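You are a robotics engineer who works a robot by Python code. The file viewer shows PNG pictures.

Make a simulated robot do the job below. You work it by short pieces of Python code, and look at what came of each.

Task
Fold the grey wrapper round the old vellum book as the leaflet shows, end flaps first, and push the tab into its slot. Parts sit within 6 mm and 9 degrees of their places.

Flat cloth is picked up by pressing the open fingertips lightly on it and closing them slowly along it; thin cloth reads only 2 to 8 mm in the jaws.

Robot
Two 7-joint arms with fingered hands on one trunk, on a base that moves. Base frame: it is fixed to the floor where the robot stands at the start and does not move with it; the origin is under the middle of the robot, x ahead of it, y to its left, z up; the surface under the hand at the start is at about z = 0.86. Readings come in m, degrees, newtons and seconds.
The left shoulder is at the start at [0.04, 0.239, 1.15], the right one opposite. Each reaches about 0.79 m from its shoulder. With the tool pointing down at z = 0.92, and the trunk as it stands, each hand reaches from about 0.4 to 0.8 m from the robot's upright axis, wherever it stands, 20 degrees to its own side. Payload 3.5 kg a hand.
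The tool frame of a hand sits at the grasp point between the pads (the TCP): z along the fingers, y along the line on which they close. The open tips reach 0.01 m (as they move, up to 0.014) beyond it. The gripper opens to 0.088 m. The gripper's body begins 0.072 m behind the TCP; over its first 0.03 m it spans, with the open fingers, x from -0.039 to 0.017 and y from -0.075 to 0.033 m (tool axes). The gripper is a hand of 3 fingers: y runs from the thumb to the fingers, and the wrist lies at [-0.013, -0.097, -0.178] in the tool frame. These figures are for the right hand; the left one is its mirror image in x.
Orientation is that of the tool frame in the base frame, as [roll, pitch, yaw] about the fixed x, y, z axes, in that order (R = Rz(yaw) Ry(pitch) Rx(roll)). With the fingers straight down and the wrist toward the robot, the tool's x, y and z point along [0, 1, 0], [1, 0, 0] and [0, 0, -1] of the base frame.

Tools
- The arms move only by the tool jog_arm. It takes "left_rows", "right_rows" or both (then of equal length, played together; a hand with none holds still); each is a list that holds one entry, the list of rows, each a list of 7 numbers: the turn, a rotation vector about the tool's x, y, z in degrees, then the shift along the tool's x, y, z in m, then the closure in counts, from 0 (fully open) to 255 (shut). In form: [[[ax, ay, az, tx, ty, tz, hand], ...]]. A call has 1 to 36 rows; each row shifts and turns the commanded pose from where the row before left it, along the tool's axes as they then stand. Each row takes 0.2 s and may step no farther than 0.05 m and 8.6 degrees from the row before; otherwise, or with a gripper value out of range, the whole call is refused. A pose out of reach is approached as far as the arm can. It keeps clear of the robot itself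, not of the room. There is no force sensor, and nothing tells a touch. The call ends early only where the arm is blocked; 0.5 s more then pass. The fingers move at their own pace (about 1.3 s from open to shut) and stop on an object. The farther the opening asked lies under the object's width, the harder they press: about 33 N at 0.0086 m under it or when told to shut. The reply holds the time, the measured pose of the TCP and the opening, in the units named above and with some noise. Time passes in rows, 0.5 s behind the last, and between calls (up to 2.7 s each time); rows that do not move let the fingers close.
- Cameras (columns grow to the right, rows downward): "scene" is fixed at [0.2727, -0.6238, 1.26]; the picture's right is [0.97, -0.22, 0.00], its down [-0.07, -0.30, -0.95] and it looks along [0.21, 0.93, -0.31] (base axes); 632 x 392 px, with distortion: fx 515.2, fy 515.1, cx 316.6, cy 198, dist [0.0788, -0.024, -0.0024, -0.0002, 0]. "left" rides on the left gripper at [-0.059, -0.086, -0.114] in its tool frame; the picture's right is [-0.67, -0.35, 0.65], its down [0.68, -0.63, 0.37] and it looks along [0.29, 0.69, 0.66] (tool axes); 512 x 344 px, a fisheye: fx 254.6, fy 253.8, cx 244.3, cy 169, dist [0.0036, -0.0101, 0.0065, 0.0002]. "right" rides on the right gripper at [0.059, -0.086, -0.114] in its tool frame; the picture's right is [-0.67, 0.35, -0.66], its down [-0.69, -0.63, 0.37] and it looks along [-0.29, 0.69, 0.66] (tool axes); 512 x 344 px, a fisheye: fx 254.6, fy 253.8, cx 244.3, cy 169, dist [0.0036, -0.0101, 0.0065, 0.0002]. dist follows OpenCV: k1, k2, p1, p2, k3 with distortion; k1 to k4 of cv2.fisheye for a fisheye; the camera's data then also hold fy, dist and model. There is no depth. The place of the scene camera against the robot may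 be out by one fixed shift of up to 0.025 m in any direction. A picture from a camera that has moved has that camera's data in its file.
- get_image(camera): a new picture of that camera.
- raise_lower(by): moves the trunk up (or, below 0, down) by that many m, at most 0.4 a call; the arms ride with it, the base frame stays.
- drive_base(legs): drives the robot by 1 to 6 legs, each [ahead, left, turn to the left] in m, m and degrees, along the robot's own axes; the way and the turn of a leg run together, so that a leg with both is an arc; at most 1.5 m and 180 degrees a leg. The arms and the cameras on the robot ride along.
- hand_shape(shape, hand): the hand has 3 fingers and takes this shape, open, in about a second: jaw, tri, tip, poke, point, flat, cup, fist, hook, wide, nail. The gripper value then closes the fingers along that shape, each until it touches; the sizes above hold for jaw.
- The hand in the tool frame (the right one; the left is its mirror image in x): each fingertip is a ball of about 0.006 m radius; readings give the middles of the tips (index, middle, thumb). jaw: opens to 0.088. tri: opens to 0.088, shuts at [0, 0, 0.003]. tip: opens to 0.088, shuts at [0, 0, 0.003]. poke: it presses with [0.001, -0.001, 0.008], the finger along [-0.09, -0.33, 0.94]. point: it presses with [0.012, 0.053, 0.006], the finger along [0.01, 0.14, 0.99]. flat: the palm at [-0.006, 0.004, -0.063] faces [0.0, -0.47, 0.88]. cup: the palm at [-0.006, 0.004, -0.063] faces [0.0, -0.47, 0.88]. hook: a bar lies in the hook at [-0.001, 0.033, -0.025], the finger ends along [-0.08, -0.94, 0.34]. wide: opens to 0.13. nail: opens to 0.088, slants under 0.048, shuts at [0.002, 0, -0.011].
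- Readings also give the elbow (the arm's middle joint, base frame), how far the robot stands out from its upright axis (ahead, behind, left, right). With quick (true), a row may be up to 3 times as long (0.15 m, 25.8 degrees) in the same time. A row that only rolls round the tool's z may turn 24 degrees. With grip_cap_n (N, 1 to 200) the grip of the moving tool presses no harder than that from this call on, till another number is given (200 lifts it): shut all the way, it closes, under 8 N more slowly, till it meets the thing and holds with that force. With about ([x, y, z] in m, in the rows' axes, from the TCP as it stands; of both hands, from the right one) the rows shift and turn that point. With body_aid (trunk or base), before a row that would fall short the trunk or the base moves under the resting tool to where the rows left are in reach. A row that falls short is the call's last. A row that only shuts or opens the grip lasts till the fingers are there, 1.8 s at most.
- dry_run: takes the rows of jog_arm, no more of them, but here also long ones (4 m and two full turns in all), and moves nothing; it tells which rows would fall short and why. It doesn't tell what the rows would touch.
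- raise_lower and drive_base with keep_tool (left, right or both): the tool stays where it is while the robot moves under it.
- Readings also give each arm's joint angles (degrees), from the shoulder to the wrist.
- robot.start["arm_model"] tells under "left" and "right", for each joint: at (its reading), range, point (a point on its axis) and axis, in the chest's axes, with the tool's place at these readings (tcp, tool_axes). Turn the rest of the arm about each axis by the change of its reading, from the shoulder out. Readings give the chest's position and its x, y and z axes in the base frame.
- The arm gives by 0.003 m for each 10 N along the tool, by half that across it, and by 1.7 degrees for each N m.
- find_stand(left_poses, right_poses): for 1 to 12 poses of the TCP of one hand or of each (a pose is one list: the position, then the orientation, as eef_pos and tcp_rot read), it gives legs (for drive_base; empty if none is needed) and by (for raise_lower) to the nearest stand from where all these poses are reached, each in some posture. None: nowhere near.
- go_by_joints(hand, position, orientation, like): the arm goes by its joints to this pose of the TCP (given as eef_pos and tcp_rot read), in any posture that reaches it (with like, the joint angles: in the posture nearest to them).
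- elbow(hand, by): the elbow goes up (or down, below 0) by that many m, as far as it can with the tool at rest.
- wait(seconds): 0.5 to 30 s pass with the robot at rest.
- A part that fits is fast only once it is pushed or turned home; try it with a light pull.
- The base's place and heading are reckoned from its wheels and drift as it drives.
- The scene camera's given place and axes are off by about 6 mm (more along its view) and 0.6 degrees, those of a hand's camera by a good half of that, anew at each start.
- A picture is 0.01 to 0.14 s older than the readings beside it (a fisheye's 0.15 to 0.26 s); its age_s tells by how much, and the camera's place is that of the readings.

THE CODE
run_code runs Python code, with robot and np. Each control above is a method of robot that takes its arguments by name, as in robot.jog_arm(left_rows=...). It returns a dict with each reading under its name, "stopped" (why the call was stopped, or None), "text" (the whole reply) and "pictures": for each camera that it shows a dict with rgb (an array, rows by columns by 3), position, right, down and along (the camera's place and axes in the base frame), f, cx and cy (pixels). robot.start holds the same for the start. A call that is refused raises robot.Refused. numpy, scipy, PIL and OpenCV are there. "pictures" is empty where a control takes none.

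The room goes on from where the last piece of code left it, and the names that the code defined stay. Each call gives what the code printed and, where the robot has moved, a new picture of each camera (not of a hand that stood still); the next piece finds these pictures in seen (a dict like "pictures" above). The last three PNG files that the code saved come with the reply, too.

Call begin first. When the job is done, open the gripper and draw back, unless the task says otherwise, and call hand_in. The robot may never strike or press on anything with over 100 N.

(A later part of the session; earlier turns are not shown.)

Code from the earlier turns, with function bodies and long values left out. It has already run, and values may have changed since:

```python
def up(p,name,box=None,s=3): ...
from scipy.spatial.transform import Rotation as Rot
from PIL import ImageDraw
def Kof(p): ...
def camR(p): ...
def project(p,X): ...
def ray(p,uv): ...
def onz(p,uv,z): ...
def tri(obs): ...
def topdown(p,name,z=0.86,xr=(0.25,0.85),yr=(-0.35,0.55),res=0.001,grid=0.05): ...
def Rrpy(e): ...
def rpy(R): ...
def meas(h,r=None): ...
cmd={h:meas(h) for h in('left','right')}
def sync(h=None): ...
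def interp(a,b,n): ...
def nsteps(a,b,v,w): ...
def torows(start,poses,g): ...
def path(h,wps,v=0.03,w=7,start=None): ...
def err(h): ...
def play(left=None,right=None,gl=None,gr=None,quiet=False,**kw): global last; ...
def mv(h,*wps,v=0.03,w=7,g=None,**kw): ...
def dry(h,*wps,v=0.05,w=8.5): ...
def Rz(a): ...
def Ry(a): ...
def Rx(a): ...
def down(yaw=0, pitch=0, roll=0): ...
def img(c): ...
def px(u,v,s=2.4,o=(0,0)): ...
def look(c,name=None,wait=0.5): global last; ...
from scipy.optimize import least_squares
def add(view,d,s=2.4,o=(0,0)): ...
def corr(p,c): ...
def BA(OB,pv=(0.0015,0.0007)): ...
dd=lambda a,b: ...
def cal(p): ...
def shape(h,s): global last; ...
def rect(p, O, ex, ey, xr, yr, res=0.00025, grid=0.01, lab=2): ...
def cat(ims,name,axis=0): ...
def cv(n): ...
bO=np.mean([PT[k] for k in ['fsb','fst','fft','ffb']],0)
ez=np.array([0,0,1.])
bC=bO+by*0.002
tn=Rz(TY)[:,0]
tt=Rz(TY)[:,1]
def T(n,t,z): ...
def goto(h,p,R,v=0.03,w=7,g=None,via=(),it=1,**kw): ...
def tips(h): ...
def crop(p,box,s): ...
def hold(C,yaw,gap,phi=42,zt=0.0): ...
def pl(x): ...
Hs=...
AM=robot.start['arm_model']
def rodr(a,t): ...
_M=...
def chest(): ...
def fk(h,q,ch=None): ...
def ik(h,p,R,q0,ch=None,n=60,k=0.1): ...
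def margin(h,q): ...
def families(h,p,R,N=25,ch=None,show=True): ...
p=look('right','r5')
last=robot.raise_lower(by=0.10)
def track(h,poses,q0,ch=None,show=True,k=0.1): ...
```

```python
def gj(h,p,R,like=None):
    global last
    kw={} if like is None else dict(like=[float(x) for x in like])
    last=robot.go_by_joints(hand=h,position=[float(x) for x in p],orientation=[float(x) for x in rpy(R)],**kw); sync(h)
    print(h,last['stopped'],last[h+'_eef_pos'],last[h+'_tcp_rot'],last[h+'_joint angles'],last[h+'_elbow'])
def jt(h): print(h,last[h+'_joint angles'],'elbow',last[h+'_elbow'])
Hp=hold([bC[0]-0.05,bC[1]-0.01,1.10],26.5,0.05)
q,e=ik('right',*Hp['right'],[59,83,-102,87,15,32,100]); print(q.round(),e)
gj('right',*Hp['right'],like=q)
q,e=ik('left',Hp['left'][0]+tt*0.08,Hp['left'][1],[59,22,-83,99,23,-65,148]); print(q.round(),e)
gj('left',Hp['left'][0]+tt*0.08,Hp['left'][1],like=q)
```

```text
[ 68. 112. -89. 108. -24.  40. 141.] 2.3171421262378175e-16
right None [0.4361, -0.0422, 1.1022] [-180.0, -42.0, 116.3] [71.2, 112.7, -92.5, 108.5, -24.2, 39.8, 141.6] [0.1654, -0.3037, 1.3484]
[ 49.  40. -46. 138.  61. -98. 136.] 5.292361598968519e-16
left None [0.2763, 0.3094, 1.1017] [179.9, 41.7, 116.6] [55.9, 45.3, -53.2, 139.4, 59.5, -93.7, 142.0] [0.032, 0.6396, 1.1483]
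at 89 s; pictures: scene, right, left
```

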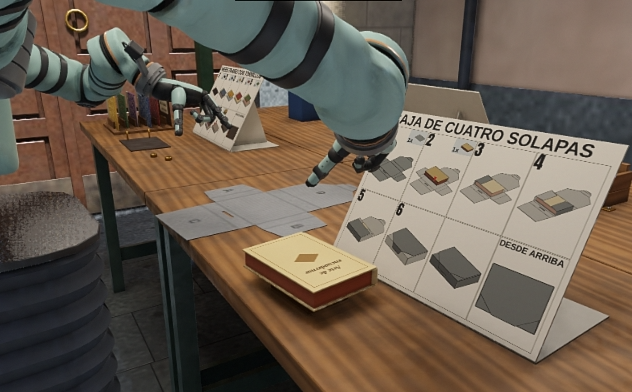

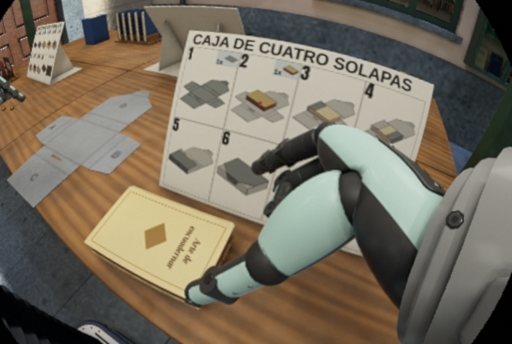

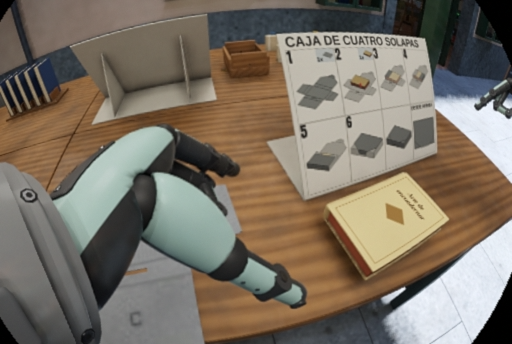

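```python
def both(Hl,v=0.02,w=6,gl=None,gr=None,**kw):
    n=max(nsteps(cmd[h],Hl[h],v,w) for h in ('left','right'))
    return play(left=interp(cmd['left'],Hl['left'],n),right=interp(cmd['right'],Hl['right'],n),gl=gl,gr=gr,**kw)
def draw(p,polys,s=2.4,box=None,col=(255,0,255),pts=()):
    box=box or (0,0,p['rgb'].shape[1],p['rgb'].shape[0]); I=crop(p,box,s); D=ImageDraw.Draw(I)
    f=lambda X:(project(p,X)-np.array(box[:2])+.5)*s-.5
    for P in polys:
        P=np.asarray(P)
        for a,b in zip(P[:-1],P[1:]):
            uv=f(np.linspace(a,b,12))
            if uv.min()>-900: D.line([tuple(x) for x in uv],fill=col,width=1)
    for X in pts:
        u,v=f(X)[0]; D.ellipse([u-3,v-3,u+3,v+3],outline=(0,255,0))
    return I
def bookpolys(C,yaw):
    u=Rz(yaw-90)[:,0]; v=Rz(yaw)[:,0]; f=lambda L:[np.asarray(C)+u*a+v*b+ez*c for a,b,c in L]
    R=lambda a,b,c:[(-a,-b,c),(a,-b,c),(a,b,c),(-a,b,c),(-a,-b,c)]
    return [f(R(.0955,.0625,0)),f(R(.086,.0533,0)),f([(-.019,0,0),(0,.025,0),(.019,0,0),(0,-.025,0),(-.019,0,0)]),f([(-.0955,.0625,-.032),(-.0955,-.0625,-.032),(.0955,-.0625,-.032),(.0955,.0625,-.032)])]
sync(); both(hold([bC[0],bC[1],0.97],26.5,0.03),gl=30,gr=30)
sync(); both(hold([bC[0],bC[1],0.97],26.5,0.03))
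jt('left');jt('right')
pl_=cal(look('left','l8')); pr_=cal(look('right','r6',wait=0))
draw(pl_,bookpolys(bO,26.5)).save('a.png');draw(pr_,bookpolys(bO,26.5)).save('b.png')
print(last['left_fingertips'],last['right_fingertips'])
```

```text
left t 93.5 [0.3585, 0.2241, 0.9713] [179.9, 42.2, 116.3] open 0.0784 err [-0.0005 -0.0003 -0.0002] [-0.1 -0.2 -0.1]
right t 93.5 [0.476, -0.0128, 0.9708] [-180.0, -42.1, 116.5] open 0.0772 err [-0.0015  0.0006 -0.0007] [ 0.1  0.  -0. ]
left t 94.2 [0.3601, 0.2238, 0.9719] [179.9, 42.2, 116.3] open 0.0784 err [ 0.0011 -0.0006  0.0004] [-0.1 -0.2 -0.1]
right t 94.2 [0.48, -0.0127, 0.9716] [-180.0, -42.1, 116.5] open 0.0772 err [0.0025 0.0007 0.0001] [ 0.1  0.  -0. ]
left [50.9, 22.6, -66.7, 108.3, 31.9, -75.6, 133.5] elbow [0.0669, 0.5441, 1.07]
right [55.6, 91.2, -89.5, 92.7, -5.8, 32.0, 121.0] elbow [0.2436, -0.2677, 1.2749]
[[-0.0001, 0.0433, 0.0036], [0.0071, -0.0033, -0.0389], [0.001, -0.0456, 0.0018]] [[-0.0001, 0.0445, 0.0035], [-0.0085, -0.0029, -0.0392], [0.0001, -0.0453, 0.0036]]
at 95 s; pictures: scene, right, left, a.png, b.png
```

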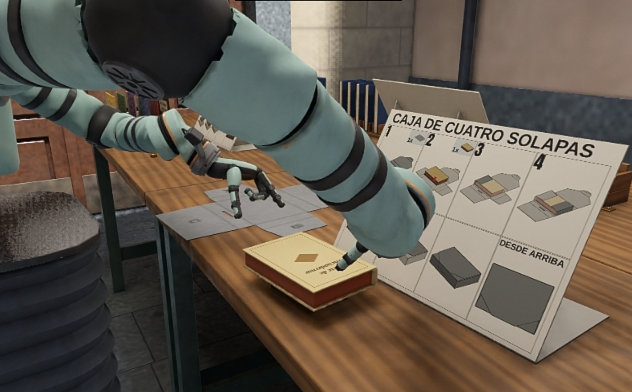

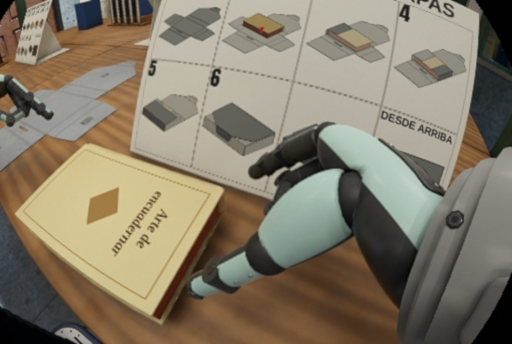

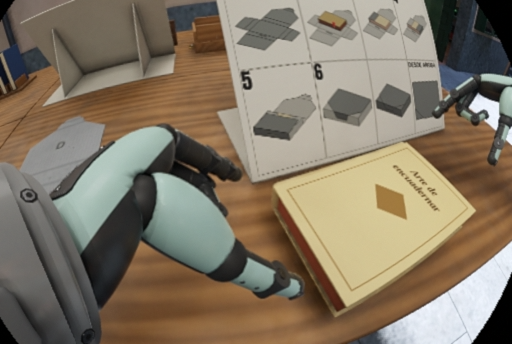

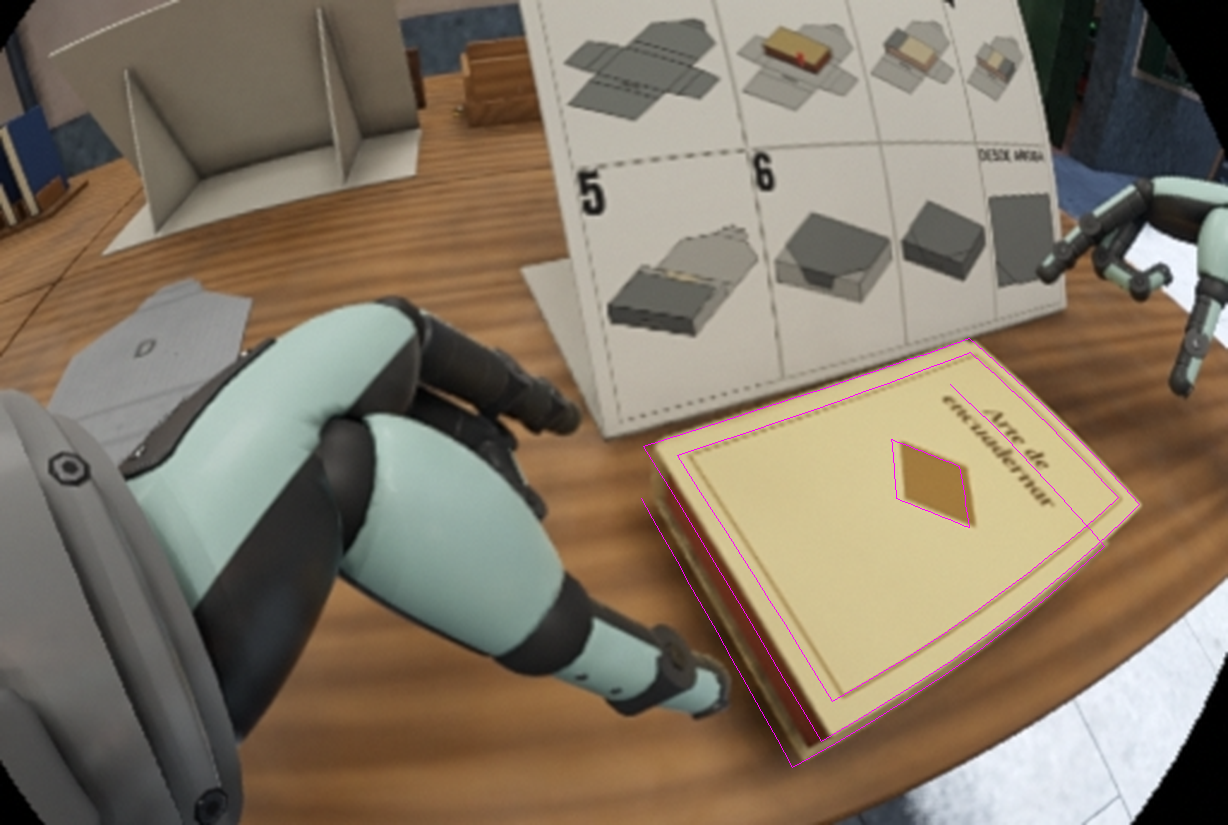

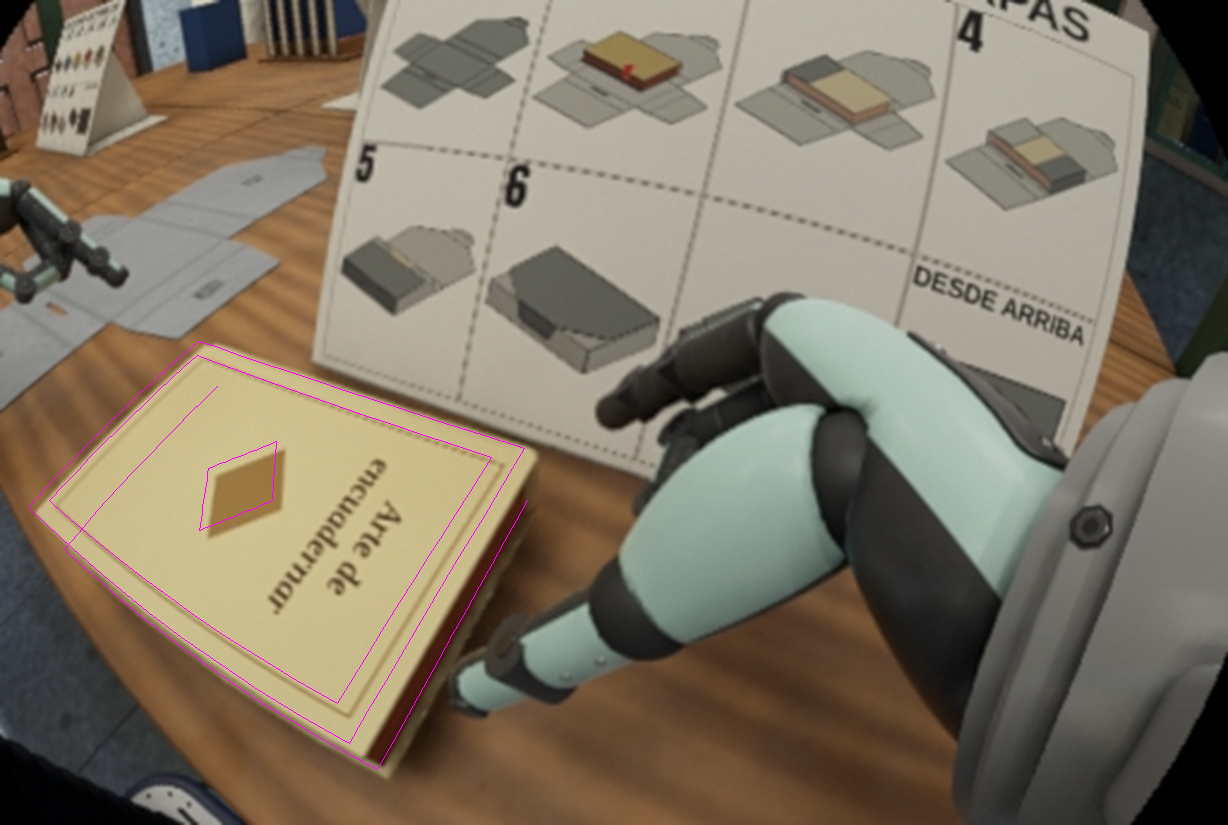

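```python
BM=dict(fsb=(-.086,.0533,0),fst=(.086,.0533,0),fft=(.086,-.0533,0),ffb=(-.086,-.0533,0),ds=(0,.025,0),dt=(.019,0,0),df=(0,-.025,0),db=(-.019,0,0),oft=(.0955,-.0625,0),ofb=(-.0955,-.0625,0))
def frame(yaw): return np.stack([Rz(yaw-90)[:,0],Rz(yaw)[:,0],ez],1)
def fitpose(obs,M,x0,fixz=False,s=2.4):
    def f(x):
        r=[(x[2]-x0[2])*(1e5 if fixz else 1)]
        for p,d in obs:
            X=x[:3]+np.array([M[k] for k in d])@frame(x[3]).T
            r+=list((project(p,X)-np.array([px(*d[k],s=s) for k in d])).ravel())
        return np.array(r)
    r=least_squares(f,np.array(x0,float),x_scale=[.001,.001,.001,1]); print(r.x.round(4),'rms px',np.sqrt(np.mean(r.fun**2)).round(2)); return r.x
oL=(pl_,dict(fsb=(694,456),ffb=(841,697),db=(903,495),ds=(899,440),dt=(968,466),df=(975,527)))
oR=(pr_,dict(fst=(504,465),fft=(350,716),ffb=(56,508),fsb=(202,359),ds=(285,449),dt=(283,509),df=(208,539),db=(216,477)))
fitpose([oL],BM,[*bO,26.5]);fitpose([oR],BM,[*bO,26.5]);xb=fitpose([oL,oR],BM,[*bO,26.5])
byaw=xb[3]; bM=xb[:3]+frame(byaw)[:,1]*0.001-ez*0.0150
print(bM)
sync(); both(hold(bM,byaw,0.025),v=0.015)
sync(); both(hold(bM,byaw,0.008),v=0.006)
F=frame(byaw)
for h in ('left','right'): print(h,((tips(h)-bM)@F).round(4)[[0,2]])
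```

```text
[ 0.4189  0.0993  0.9238 25.883 ] rms px 0.71
[ 0.418   0.0995  0.9256 26.3638] rms px 0.3
[ 0.4181  0.1     0.9251 26.1825] rms px 0.6
[0.41899464 0.10041265 0.91006256]
left t 96.7 [0.3623, 0.215, 0.9106] [-179.5, 41.7, 116.7] open 0.0784 err [-0.0003 -0.0001 -0.0009] [0.1 0.5 0.2]
right t 96.7 [0.4762, -0.0142, 0.9132] [-180.0, -42.1, 116.5] open 0.0772 err [0.0008 0.0001 0.0017] [0.1 0.  0.3]
left t 97.7 [0.3692, 0.2001, 0.9097] [-179.9, 42.0, 116.4] open 0.0784 err [-0.0009  0.0002 -0.0018] [-0.   0.1  0.2]
right t 97.7 [0.4684, 0.0014, 0.9101] [-179.8, -41.7, 116.1] open 0.0772 err [ 0.0005  0.0005 -0.0014] [-0.3  0.   0.1]
left [[-0.1091  0.0426 -0.003 ]
 [-0.1108 -0.0463 -0.0023]]
right [[ 0.1084  0.0451 -0.0028]
 [ 0.1082 -0.0447 -0.0025]]
at 98 s; pictures: scene, right, left
```

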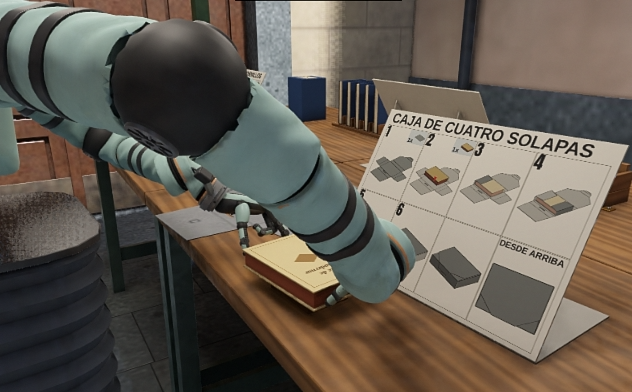

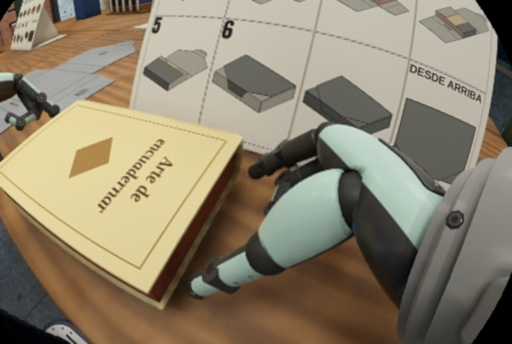

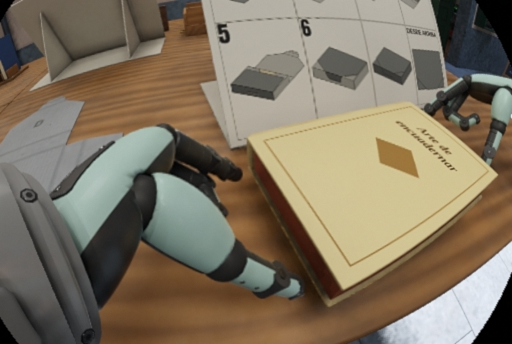

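```python
HC={h:(cmd[h][0]+ez*0.003,cmd[h][1]) for h in cmd}
def rep(C=None,F_=None):
    C=bM if C is None else C; F_=F if F_ is None else F_
    o=[]
    for h in ('left','right'):
        o.append(((tips(h)-C)@F_*1000).round(1)[[0,2]].tolist()); o.append((err(h)[0]@F_*1000).round(1).tolist()); o.append((err(h)[1]@F_).round(1).tolist())
    print('L',o[0],'e',o[1],o[2],'| R',o[3],'e',o[4],o[5],'span',round((o[3][0][0]+o[3][1][0]-o[0][0][0]-o[0][1][0])/2,1))
for s in [0.004,0.007,0.009,0.011,0.013,0.015]:
    both({'left':(HC['left'][0]+F[:,0]*(s+0.0008),HC['left'][1]),'right':(HC['right'][0]-F[:,0]*(s-0.0008),HC['right'][1])},v=0.002,quiet=True); print(s,end=' '); rep()
```

```text
0.004 L [[-103.0, 43.3, 2.1], [-104.8, -45.6, 2.8]] e [0.7, 0.0, 0.3] [-0.1, 0.0, 0.2] | R [[104.4, 44.4, 0.6], [104.3, -45.4, 0.9]] e [-0.9, -0.1, -1.0] [-0.1, -0.2, 0.1] span 208.2
0.007 L [[-100.9, 43.7, 2.3], [-102.8, -45.2, 3.1]] e [-0.2, 0.4, 0.6] [-0.2, -0.1, 0.1] | R [[100.9, 44.7, 0.8], [100.8, -45.1, 1.1]] e [-1.5, 0.2, -0.8] [-0.1, -0.3, 0.1] span 202.7
0.009 L [[-99.7, 42.3, 3.2], [-100.9, -46.7, 4.6]] e [-1.2, -1.0, 1.5] [-0.2, -0.1, 0.0] | R [[99.5, 45.0, 1.7], [99.9, -44.9, 2.1]] e [-1.1, 0.5, 0.1] [-0.3, -0.3, -0.2] span 200.0
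0.011 L [[-97.9, 43.0, 2.1], [-98.8, -46.4, 3.8]] e [-1.2, -0.7, 0.8] [0.0, 0.0, 0.2] | R [[100.3, 44.7, 1.2], [99.6, -46.0, 0.8]] e [0.7, -0.6, -1.1] [-0.1, -0.4, -0.2] span 198.3
0.013 L [[-97.0, 43.3, 3.1], [-99.6, -46.7, 4.3]] e [-2.4, -0.4, 1.9] [-0.2, 0.1, 0.1] | R [[99.9, 44.5, 1.2], [100.9, -47.1, 1.5]] e [2.2, -0.7, -1.0] [-0.1, -0.5, -0.3] span 198.7
0.015 L [[-100.7, 41.8, 0.7], [-100.5, -36.5, -0.2]] e [-5.3, 1.3, 1.3] [0.2, 0.4, 0.4] | R [[100.1, 45.2, 1.2], [101.3, -46.4, 1.5]] e [4.5, -0.1, -1.0] [-0.2, -0.6, -0.2] span 201.3
at 102 s; pictures: scene, right, left
```

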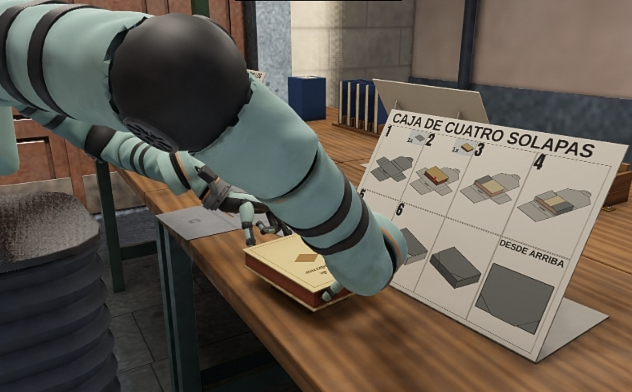

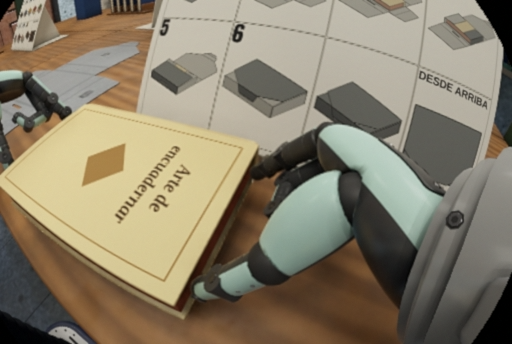

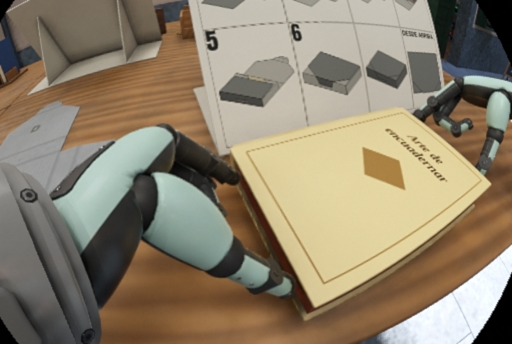

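```python
print(last['text'])
for i in range(2):
    last=robot.wait(seconds=1.0); rep(); print(last['left_fingertips'],last['right_fingertips'],last['left_opening'],last['right_opening'])
```

```text
t: 101.7
left_eef_pos: [0.3759, 0.191, 0.9158]
left_tcp_rot: [179.7, 41.6, 116.4]
left_opening: 0.0771
left_shape: tip
left_fingertips: [[0.0035, 0.0405, 0.0038], [0.0074, -0.0034, -0.0426], [0.0042, -0.0378, 0.004]]
left_joint angles: [48.9, 14.4, -70.8, 95.1, 22.6, -68.1, 133.4]
left_elbow: [0.0716, 0.505, 1.0515]
right_eef_pos: [0.4635, 0.0096, 0.9135]
right_tcp_rot: [-179.8, -41.4, 115.8]
right_opening: 0.078
right_shape: tip
right_fingertips: [[-0.0005, 0.0453, 0.0024], [-0.0085, -0.0029, -0.0392], [-0.0016, -0.0463, 0.0013]]
right_joint angles: [47.6, 84.7, -85.5, 92.5, 1.3, 24.1, 113.9]
right_elbow: [0.2547, -0.2616, 1.2392]
left joints allow a turn about the tool's z of: [340.0, -60.0]
right joints allow a turn about the tool's z of: [40.0, -90.0]
trunk travel left (down, up): [-0.325, 0.129]
robot x, y, heading: [-0.0773, 0.1726, 21.8]
stands out: [0.492, 0.255, 0.318, 0.587]
chest position: [-0.0864, 0.1623, 1.2491]
chest axes: [[0.9265, 0.3732, -0.0483], [-0.3736, 0.9276, 0.0015], [0.0454, 0.0166, 0.9988]]
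L [[-99.5, 41.4, 0.8], [-101.0, -41.5, -0.8]] e [-4.1, -0.4, 0.9] [0.2, 0.4, 0.4] | R [[99.5, 43.7, 2.6], [99.3, -41.8, 2.4]] e [3.3, 0.2, 1.8] [-0.1, -0.6, -0.4] span 199.7
[[0.0032, 0.0418, 0.0035], [0.0074, -0.0034, -0.0426], [0.0056, -0.0411, 0.003]] [[-0.0018, 0.0436, 0.0032], [-0.0077, -0.0031, -0.0407], [-0.0023, -0.0419, 0.0031]] 0.0778 0.0784
L [[-99.5, 41.8, 1.2], [-101.9, -42.5, 0.4]] e [-3.8, -0.2, 0.8] [0.2, 0.4, 0.4] | R [[98.9, 39.7, 0.4], [99.9, -40.7, 0.4]] e [2.3, 0.2, 0.6] [-0.1, -0.6, -0.4] span 200.1
[[0.0031, 0.0419, 0.0029], [0.0067, -0.0031, -0.0414], [0.0057, -0.0424, 0.0012]] [[-0.0028, 0.0395, 0.0036], [-0.0082, -0.0029, -0.0456], [-0.004, -0.0409, 0.0027]] 0.0751 0.08
at 104 s; pictures: scene
```

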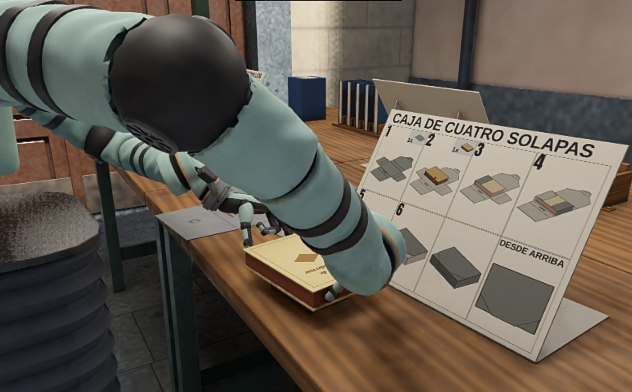

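```python
for i in range(3):
    last=robot.wait(seconds=1.0); rep(); print(last['left_fingertips'],last['right_fingertips'],last['left_opening'],last['right_opening'])
pa=cal(look('right',wait=0)); sa=look('scene',wait=0)
def shiftboth(dp,v=0.003,**kw): return both({h:(cmd[h][0]+np.asarray(dp),cmd[h][1]) for h in cmd},v=v,quiet=True,**kw)
shiftboth([0,0,0.006],v=0.002); rep()
last=robot.wait(seconds=1.0); rep()
pb=cal(look('right',wait=0)); sb=look('scene',wait=0)
cat([crop(sa,(220,200,400,320),5),crop(sb,(220,200,400,320),5)],'a.png')
cat([crop(pa,(0,80,300,344),2),crop(pb,(0,80,300,344),2)],'b.png',1)
```

```text
L [[-99.6, 41.8, 1.2], [-102.0, -42.5, 0.4]] e [-3.8, -0.1, 0.8] [0.2, 0.4, 0.4] | R [[98.9, 36.4, -0.5], [99.2, -35.6, -1.0]] e [3.0, 0.4, 0.8] [-0.1, -0.6, -0.5] span 199.9
[[0.0031, 0.0419, 0.0029], [0.0062, -0.0027, -0.0414], [0.0057, -0.0424, 0.0012]] [[-0.003, 0.036, 0.0049], [-0.008, -0.002, -0.0489], [-0.0041, -0.036, 0.0048]] 0.0751 0.0786
L [[-99.1, 42.6, 1.4], [-101.9, -42.8, 0.4]] e [-3.8, -0.4, 0.8] [0.2, 0.4, 0.4] | R [[99.6, 38.8, 0.3], [99.3, -38.1, -0.6]] e [2.6, -0.3, 0.7] [-0.1, -0.6, -0.4] span 199.9
[[0.0027, 0.0429, 0.003], [0.0062, -0.0027, -0.0414], [0.0057, -0.0424, 0.0012]] [[-0.0032, 0.0391, 0.0036], [-0.0071, -0.0027, -0.0471], [-0.0041, -0.0378, 0.0041]] 0.0751 0.0755
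L [[-99.1, 42.7, 1.3], [-100.8, -42.7, 0.8]] e [-3.7, -0.3, 0.7] [0.2, 0.4, 0.5] | R [[99.7, 40.5, -0.0], [100.8, -41.8, 0.1]] e [3.3, -0.2, 0.1] [-0.1, -0.6, -0.4] span 200.2
[[0.0027, 0.0429, 0.003], [0.0062, -0.0027, -0.0414], [0.0046, -0.0424, 0.0015]] [[-0.0026, 0.0407, 0.0037], [-0.0081, -0.0029, -0.0428], [-0.0039, -0.0416, 0.0026]] 0.0751 0.0783
L [[-99.8, 44.4, 6.4], [-101.3, -44.1, 5.1]] e [-3.3, 0.3, 1.2] [0.2, 0.4, 0.5] | R [[100.3, 40.9, 3.4], [100.3, -42.4, 4.2]] e [2.7, -0.8, -1.9] [-0.2, -0.6, -0.4] span 200.8
L [[-99.6, 44.1, 7.0], [-102.1, -44.7, 6.9]] e [-3.6, 0.3, 1.3] [-0.1, 0.2, 0.4] | R [[98.5, 37.0, 3.1], [99.8, -37.8, 3.6]] e [2.8, -0.4, -1.3] [-0.2, -0.6, -0.4] span 200.0
at 109 s; pictures: scene, right, left, a.png, b.png
```

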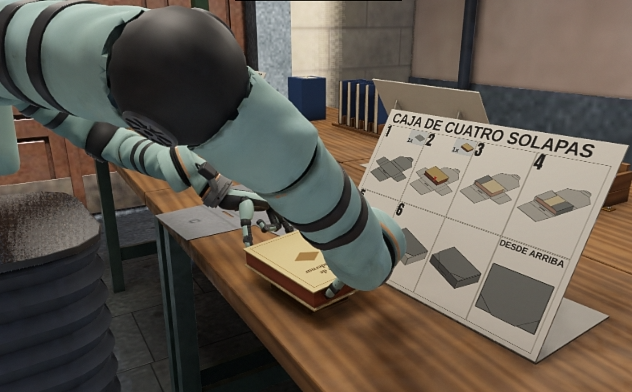

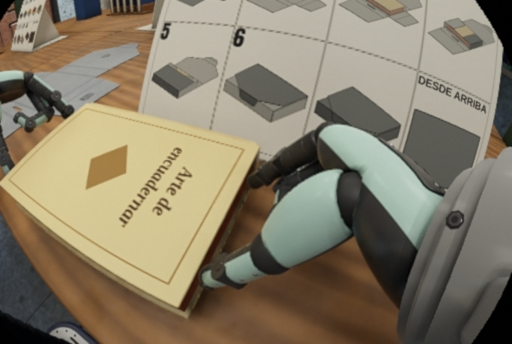

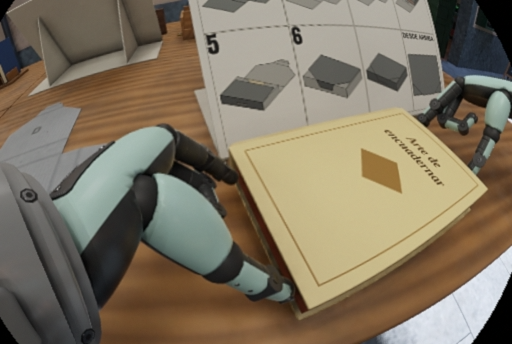

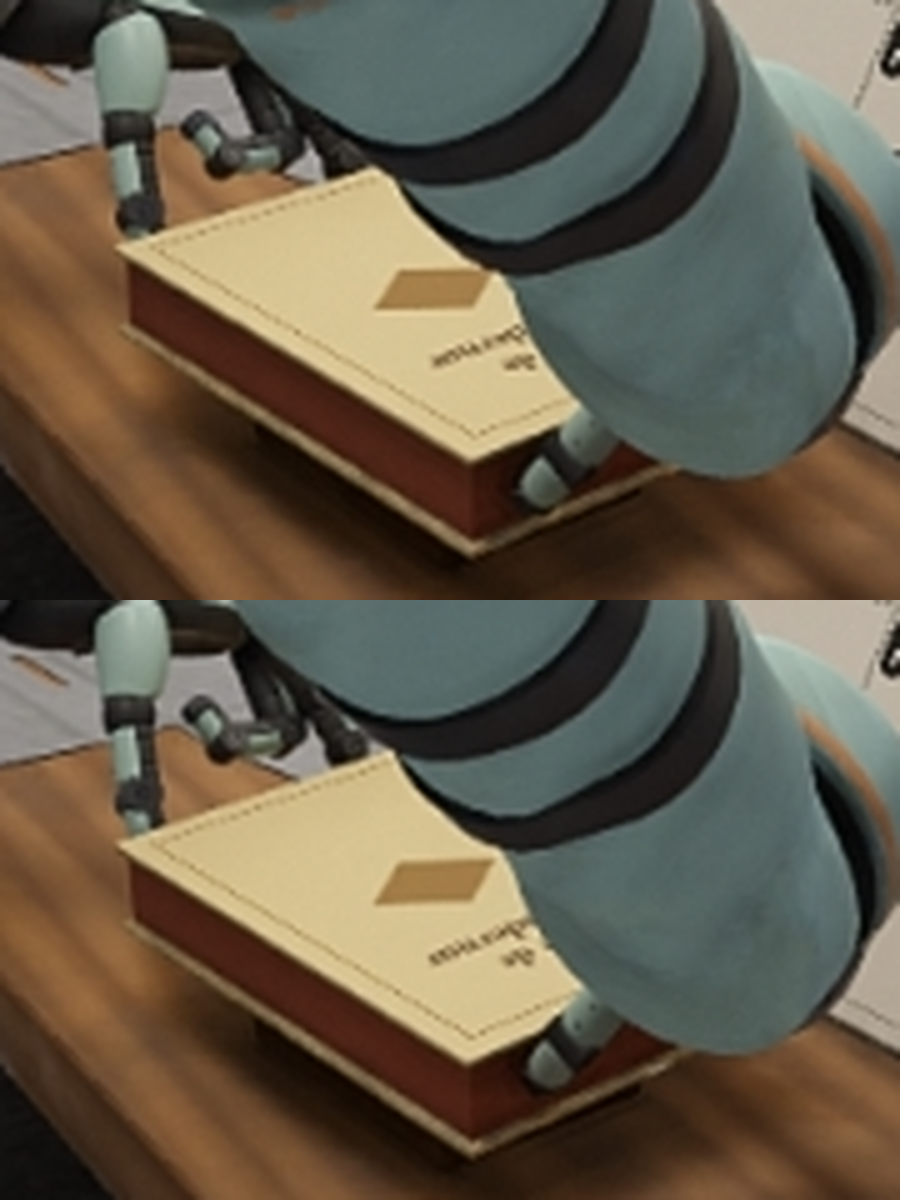

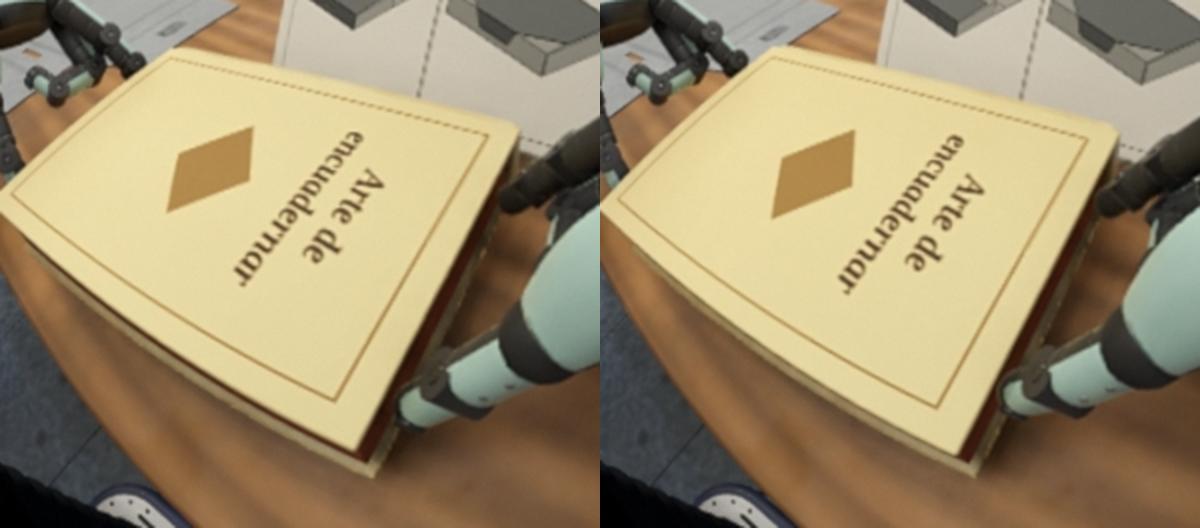

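```python
shiftboth([0,0,-0.005],v=0.002); rep()
def sq(s,**kw): return both({'left':(HC['left'][0]+F[:,0]*(s+0.0008),HC['left'][1]),'right':(HC['right'][0]-F[:,0]*(s-0.0008),HC['right'][1])},v=0.002,quiet=True,**kw)
sq(0.002); rep()
both(dict(cmd),gl=0,gr=0,quiet=True); last=robot.wait(seconds=1.0); rep()
for s in [0.009,0.013,0.016]:
    sq(s); print(s,end=' '); rep()
for i in range(3):
    last=robot.wait(seconds=1.0); rep(); print(last['left_fingertips'],last['right_fingertips'],last['left_opening'],last['right_opening'])
```

```text
L [[-101.0, 43.3, 3.1], [-101.0, -45.7, 2.2]] e [-3.8, -0.8, 1.9] [0.3, 0.3, 0.0] | R [[99.7, 38.2, -0.2], [100.7, -41.6, 0.7]] e [3.1, -1.2, 0.3] [-0.1, -0.6, -0.4] span 201.2
L [[-106.0, 44.5, 2.6], [-106.2, -47.1, 3.2]] e [0.6, -1.1, 0.6] [0.3, 0.1, -0.3] | R [[105.6, 41.9, 0.4], [107.1, -44.2, 1.3]] e [-0.7, 0.8, -1.2] [-0.1, -0.3, 0.0] span 212.4
L [[-105.2, 47.9, 3.8], [-106.6, -51.3, 3.9]] e [0.6, -1.0, 0.6] [0.2, 0.0, -0.3] | R [[106.9, 50.4, 1.8], [108.0, -49.1, 2.4]] e [-0.8, 0.8, -1.2] [-0.1, -0.3, 0.0] span 213.4
0.009 L [[-99.7, 46.3, 2.6], [-101.0, -51.4, 3.8]] e [-0.1, -1.3, -0.1] [0.1, 0.0, -0.1] | R [[100.5, 49.7, 1.3], [101.5, -49.8, 1.9]] e [-0.2, 0.2, -1.7] [-0.1, -0.3, 0.0] span 201.3
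0.013 L [[-99.3, 47.1, 3.1], [-102.0, -52.0, 4.4]] e [-2.5, -1.5, 1.7] [0.0, 0.1, -0.4] | R [[98.7, 48.5, 1.4], [98.9, -52.0, 3.1]] e [0.9, -0.9, -0.2] [-0.2, -0.4, -0.3] span 199.5
0.016 L [[-98.4, 47.7, 3.6], [-100.7, -50.0, 5.9]] e [-4.7, -0.9, 2.2] [-0.0, 0.2, -0.5] | R [[100.1, 48.0, 1.2], [101.1, -52.0, 3.6]] e [3.5, -1.2, 0.2] [-0.3, -0.6, -0.5] span 200.2
L [[-96.2, 49.2, 4.2], [-99.6, -50.2, 3.6]] e [-4.0, -1.1, 0.5] [0.3, 0.3, -0.3] | R [[100.0, 51.9, 2.8], [101.2, -48.6, 1.6]] e [5.3, -0.3, -0.9] [-0.2, -0.6, -0.2] span 198.5
[[-0.0005, 0.0503, 0.0018], [0.0074, -0.0028, -0.0394], [0.0017, -0.0492, 0.0]] [[0.0005, 0.0522, 0.0012], [-0.0067, -0.0031, -0.0405], [-0.0017, -0.0483, 0.0012]] 0.0785 0.0767
L [[-95.9, 48.9, 3.9], [-98.7, -50.6, 5.0]] e [-3.8, -1.4, 0.3] [0.2, 0.2, -0.4] | R [[101.8, 51.6, 3.4], [102.4, -48.3, 1.4]] e [5.3, 1.2, -1.3] [0.0, -0.6, -0.9] span 199.4
[[-0.0005, 0.0503, 0.0018], [0.0074, -0.0028, -0.0394], [0.0001, -0.0492, -0.0007]] [[0.0001, 0.0504, -0.0003], [-0.0067, -0.0031, -0.0405], [-0.0028, -0.0495, -0.0002]] 0.0776 0.0773
L [[-97.6, 51.3, 2.4], [-99.2, -47.2, 2.4]] e [-4.2, 0.5, -0.9] [-0.1, 0.3, -0.3] | R [[100.9, 50.5, 4.2], [102.0, -48.7, 3.3]] e [5.0, 0.8, 0.6] [0.0, -0.7, -1.0] span 199.8
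[[0.0005, 0.0508, 0.001], [0.0074, -0.0028, -0.0394], [0.0013, -0.0477, 0.0004]] [[-0.0001, 0.0497, 0.001], [-0.0067, -0.0031, -0.0405], [-0.0028, -0.0495, -0.0002]] 0.0777 0.0744
at 124 s; pictures: scene, right, left
```

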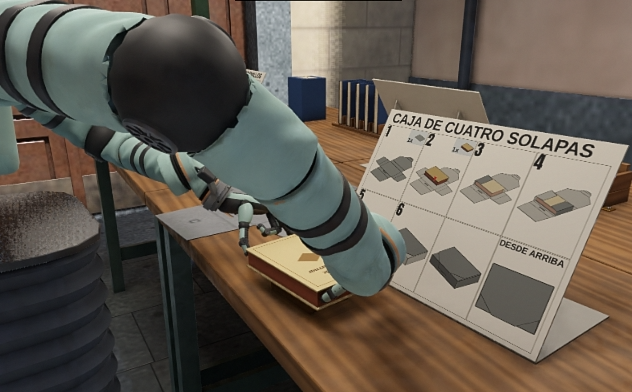

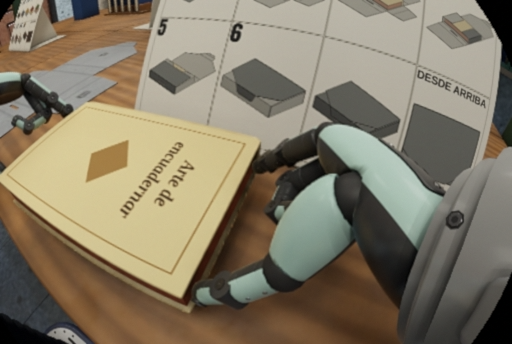

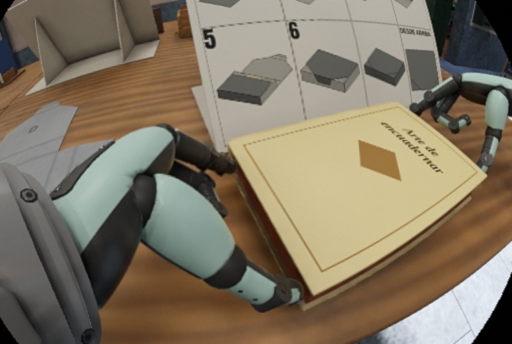

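```python
sa=look('scene',wait=0)
shiftboth([0,0,0.008],v=0.003); rep()
sb=look('scene',wait=0)
for i in range(2):
    last=robot.wait(seconds=2.0); rep()
sc=look('scene',wait=0)
cat([crop(x,(220,210,400,320),4) for x in (sa,sb,sc)],'a.png')
```

```text
L [[-96.7, 52.5, 11.1], [-100.4, -47.8, 9.3]] e [-3.2, 0.1, -0.5] [0.3, 0.5, -0.1] | R [[102.2, 46.6, 9.0], [102.6, -46.5, 10.6]] e [6.8, -0.1, -1.2] [-0.2, -0.8, -1.3] span 200.9
L [[-96.9, 50.7, 12.4], [-99.5, -47.8, 8.9]] e [-3.5, 0.4, -0.2] [0.4, 0.6, 0.0] | R [[102.1, 44.5, 8.8], [103.0, -46.4, 10.5]] e [7.3, -0.0, -1.3] [-0.1, -0.9, -1.4] span 200.8
L [[-96.9, 50.5, 12.2], [-100.3, -47.6, 9.6]] e [-3.6, 0.2, -0.3] [0.2, 0.4, -0.2] | R [[102.1, 44.5, 8.8], [103.1, -46.5, 10.5]] e [7.4, -0.1, -1.3] [-0.1, -0.9, -1.3] span 201.2
at 132 s; pictures: scene, right, left, a.png
```

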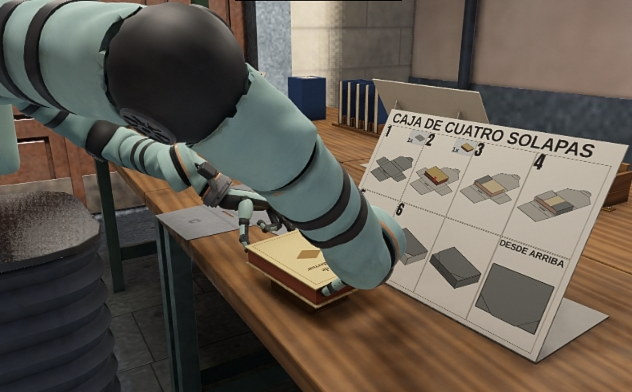

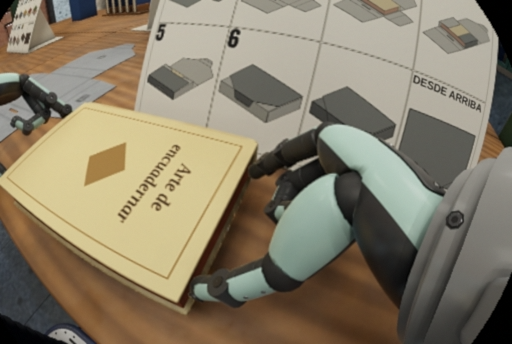

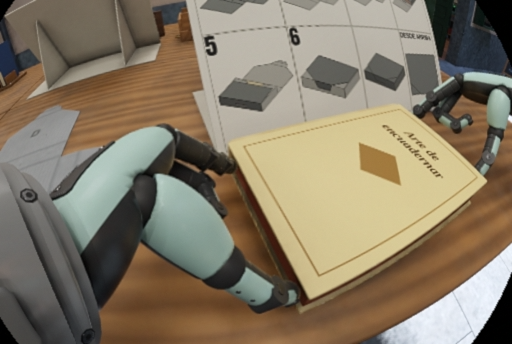

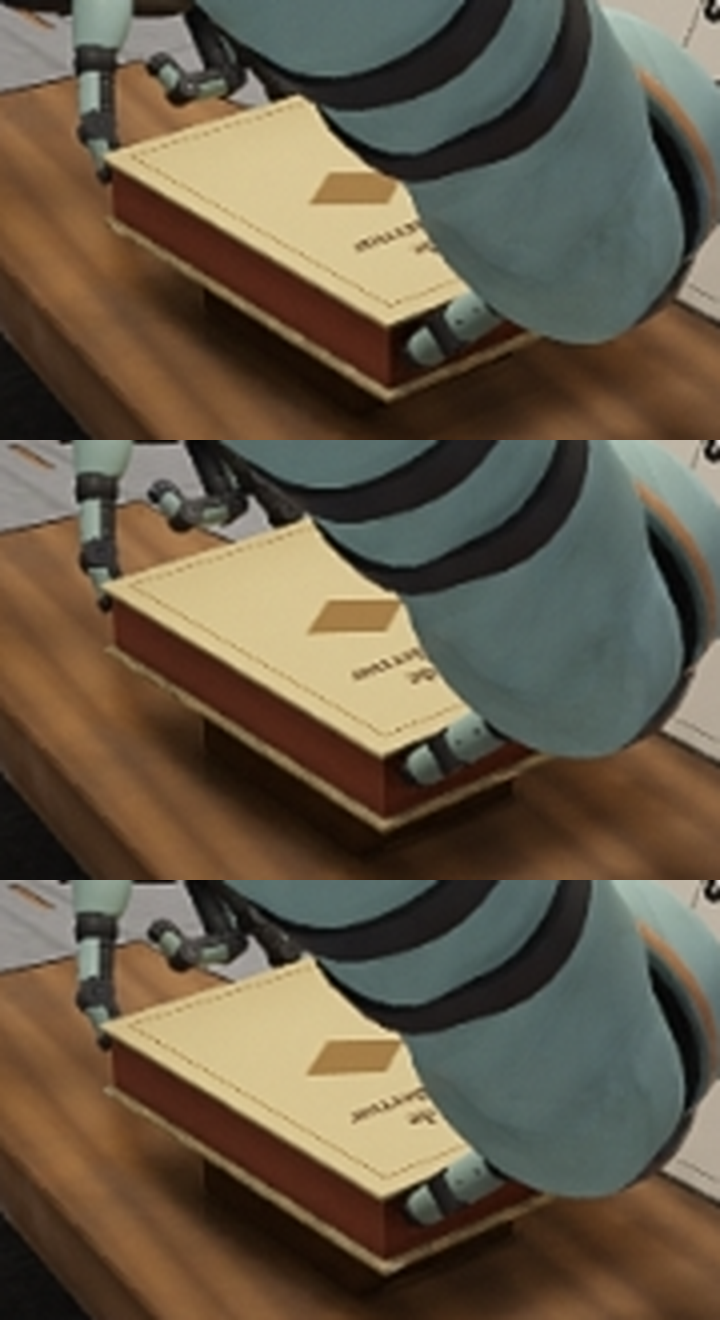

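```python
BF=[bM+ez*0.008,byaw]
REL={h:(Rz(-BF[1])@(cmd[h][0]-BF[0]),Rz(-BF[1])@cmd[h][1]) for h in cmd}
def bposes(wps,v=0.012,w=1.0):
    out={'left':[],'right':[]}; c,y=BF
    for c2,y2 in wps:
        n=max(1,int(np.ceil(max(np.linalg.norm(c2-c)/v,abs(y2-y)/w))))
        for i in range(1,n+1):
            a=i/n; cc=c+(c2-c)*a; yy=y+(y2-y)*a
            for h in out: out[h].append((cc+Rz(yy)@REL[h][0],Rz(yy)@REL[h][1]))
        c,y=c2,y2
    return out
def bmove(wps,**kw):
    o=bposes(wps,**kw); ok=play(left=o['left'],right=o['right'],quiet=True); BF[:]=wps[-1]; rep(BF[0],frame(BF[1])); return ok
print(BF[0]@tn,BF[0]@tt)
W1=[(T(0.428,-0.028,0.925),byaw),(T(0.42,0.16,0.925),22.0)]
W2=[(T(0.42,0.20,0.905),22.0),(T(0.44,0.34,0.898),23.0),(np.array([0.3975,0.5475,0.898]),23.4)]
o=bposes(W1+W2,v=0.03,w=3)
print(robot.dry_run(left_rows=[torows(cmd['left'],o['left'],0)],right_rows=[torows(cmd['right'],o['right'],0)])['text'])
bmove(W1); jt('left'); jt('right')
```

```text
0.4298490628520805 -0.029478690879243964
every row is in reach
left fingertips at the last pose, as now bent (base frame): [[0.408, 0.653, 0.902], [0.345, 0.661, 0.927], [0.316, 0.617, 0.901]]
right fingertips at the last pose, as now bent (base frame): [[0.476, 0.48, 0.897], [0.446, 0.43, 0.925], [0.393, 0.441, 0.899]]
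L [[-99.4, 52.7, 3.6], [-101.4, -48.2, 1.7]] e [-5.8, 0.2, -1.0] [0.3, 0.2, 0.2] | R [[98.7, 47.2, 1.0], [100.7, -43.9, 2.2]] e [4.7, 2.5, -1.6] [-0.1, -1.0, -1.0] span 200.1
left [45.7, 50.7, -70.3, 114.6, 26.7, -45.2, 122.2] elbow [-0.0208, 0.6536, 1.116]
right [51.9, 70.7, -82.4, 115.3, 14.2, -23.7, 130.2] elbow [0.2937, -0.2117, 1.1985]
at 138 s; pictures: scene, right, left
```

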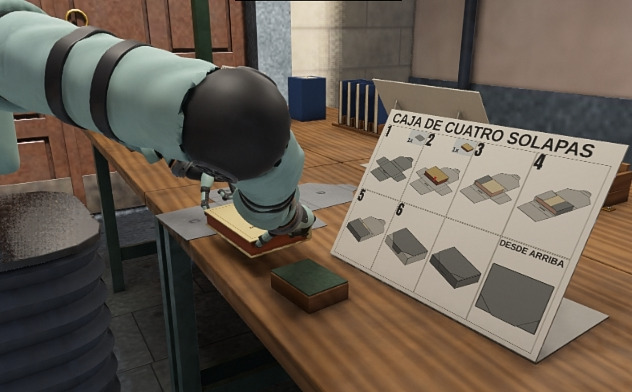

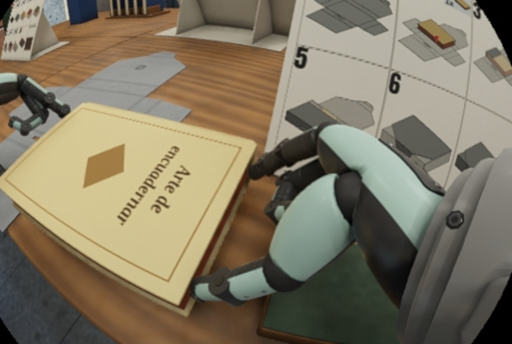

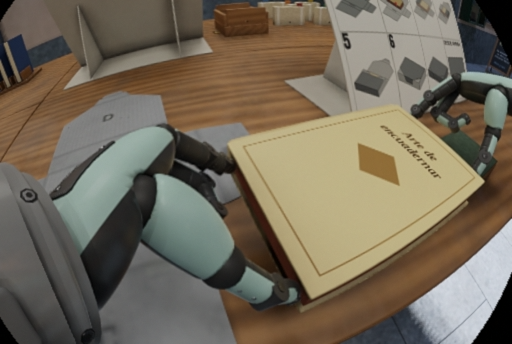

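```python
bmove(W2); jt('left'); jt('right')
pl_=cal(look('left','l9')); pr_=cal(look('right','r7',wait=0))
WM=dict(BD=(.0987,.0703,0),BC=(.0987,-.0703,0),AC=(-.0987,-.0703,0),AD=(-.0987,.0703,0),BoD=(.195,.0577,0),BoC=(.195,-.0577,0),AoD=(-.195,.0577,0),AoC=(-.195,-.0577,0),CoB=(.0916,-.2251,0),CoA=(-.0916,-.2251,0),DsB=(.098,.2163,0),DsA=(-.098,.2163,0),slA=(-.026,-.0867,0),slB=(.026,-.0867,0))
def wpolys(C,yaw):
    Fm=frame(yaw); f=lambda L:[np.asarray(C)+Fm@np.array([a,b,0])/1000 for a,b in L]
    half=[(0,297),(21,297),(23,286),(31,286),(40,260.5),(98.7,216.3),(98.7,70.3),(133.5,70.3),(195,57.7),(195,-57.7),(133.5,-70.3),(98.7,-70.3),(98.7,-110),(91.6,-225.1),(0,-225.1)]
    return [f(half),f([(-a,b) for a,b in half]),f([(-98,-72.5),(98,-72.5),(98,73),(-98,73),(-98,-72.5)]),f([(-26,-83.5),(26,-83.5),(26,-90),(-26,-90),(-26,-83.5)]),f([(-98,-110),(98,-110)]),f([(-98,113),(98,113)]),f([(133.5,-70),(133.5,70)]),f([(-133.5,-70),(-133.5,70)])]
xw=np.array([0.3975,0.5475,0.8635,23.4])
up(pl_,'a.png',s=2.4); up(pr_,'b.png',s=2.4)
cat([draw(pl_,wpolys(xw[:3],xw[3]),s=1.6),draw(pr_,wpolys(xw[:3],xw[3]),s=1.6)],'c.png')
```

```text
L [[-101.7, 40.1, 1.3], [-101.1, -51.0, 1.8]] e [-9.6, -0.8, -1.4] [0.2, 0.4, 1.3] | R [[99.7, 46.3, -0.6], [98.0, -48.6, 3.7]] e [4.7, 3.5, -2.9] [-0.8, -0.6, -1.9] span 200.2
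left [69.2, 60.9, -106.0, 70.3, 26.1, 18.8, 110.8] elbow [0.0014, 0.6762, 1.219]
right [73.7, 20.6, -93.7, 61.6, 37.7, -19.8, 122.4] elbow [0.3223, 0.0571, 1.1621]
at 146 s; pictures: scene, right, left, a.png, b.png, c.png
```

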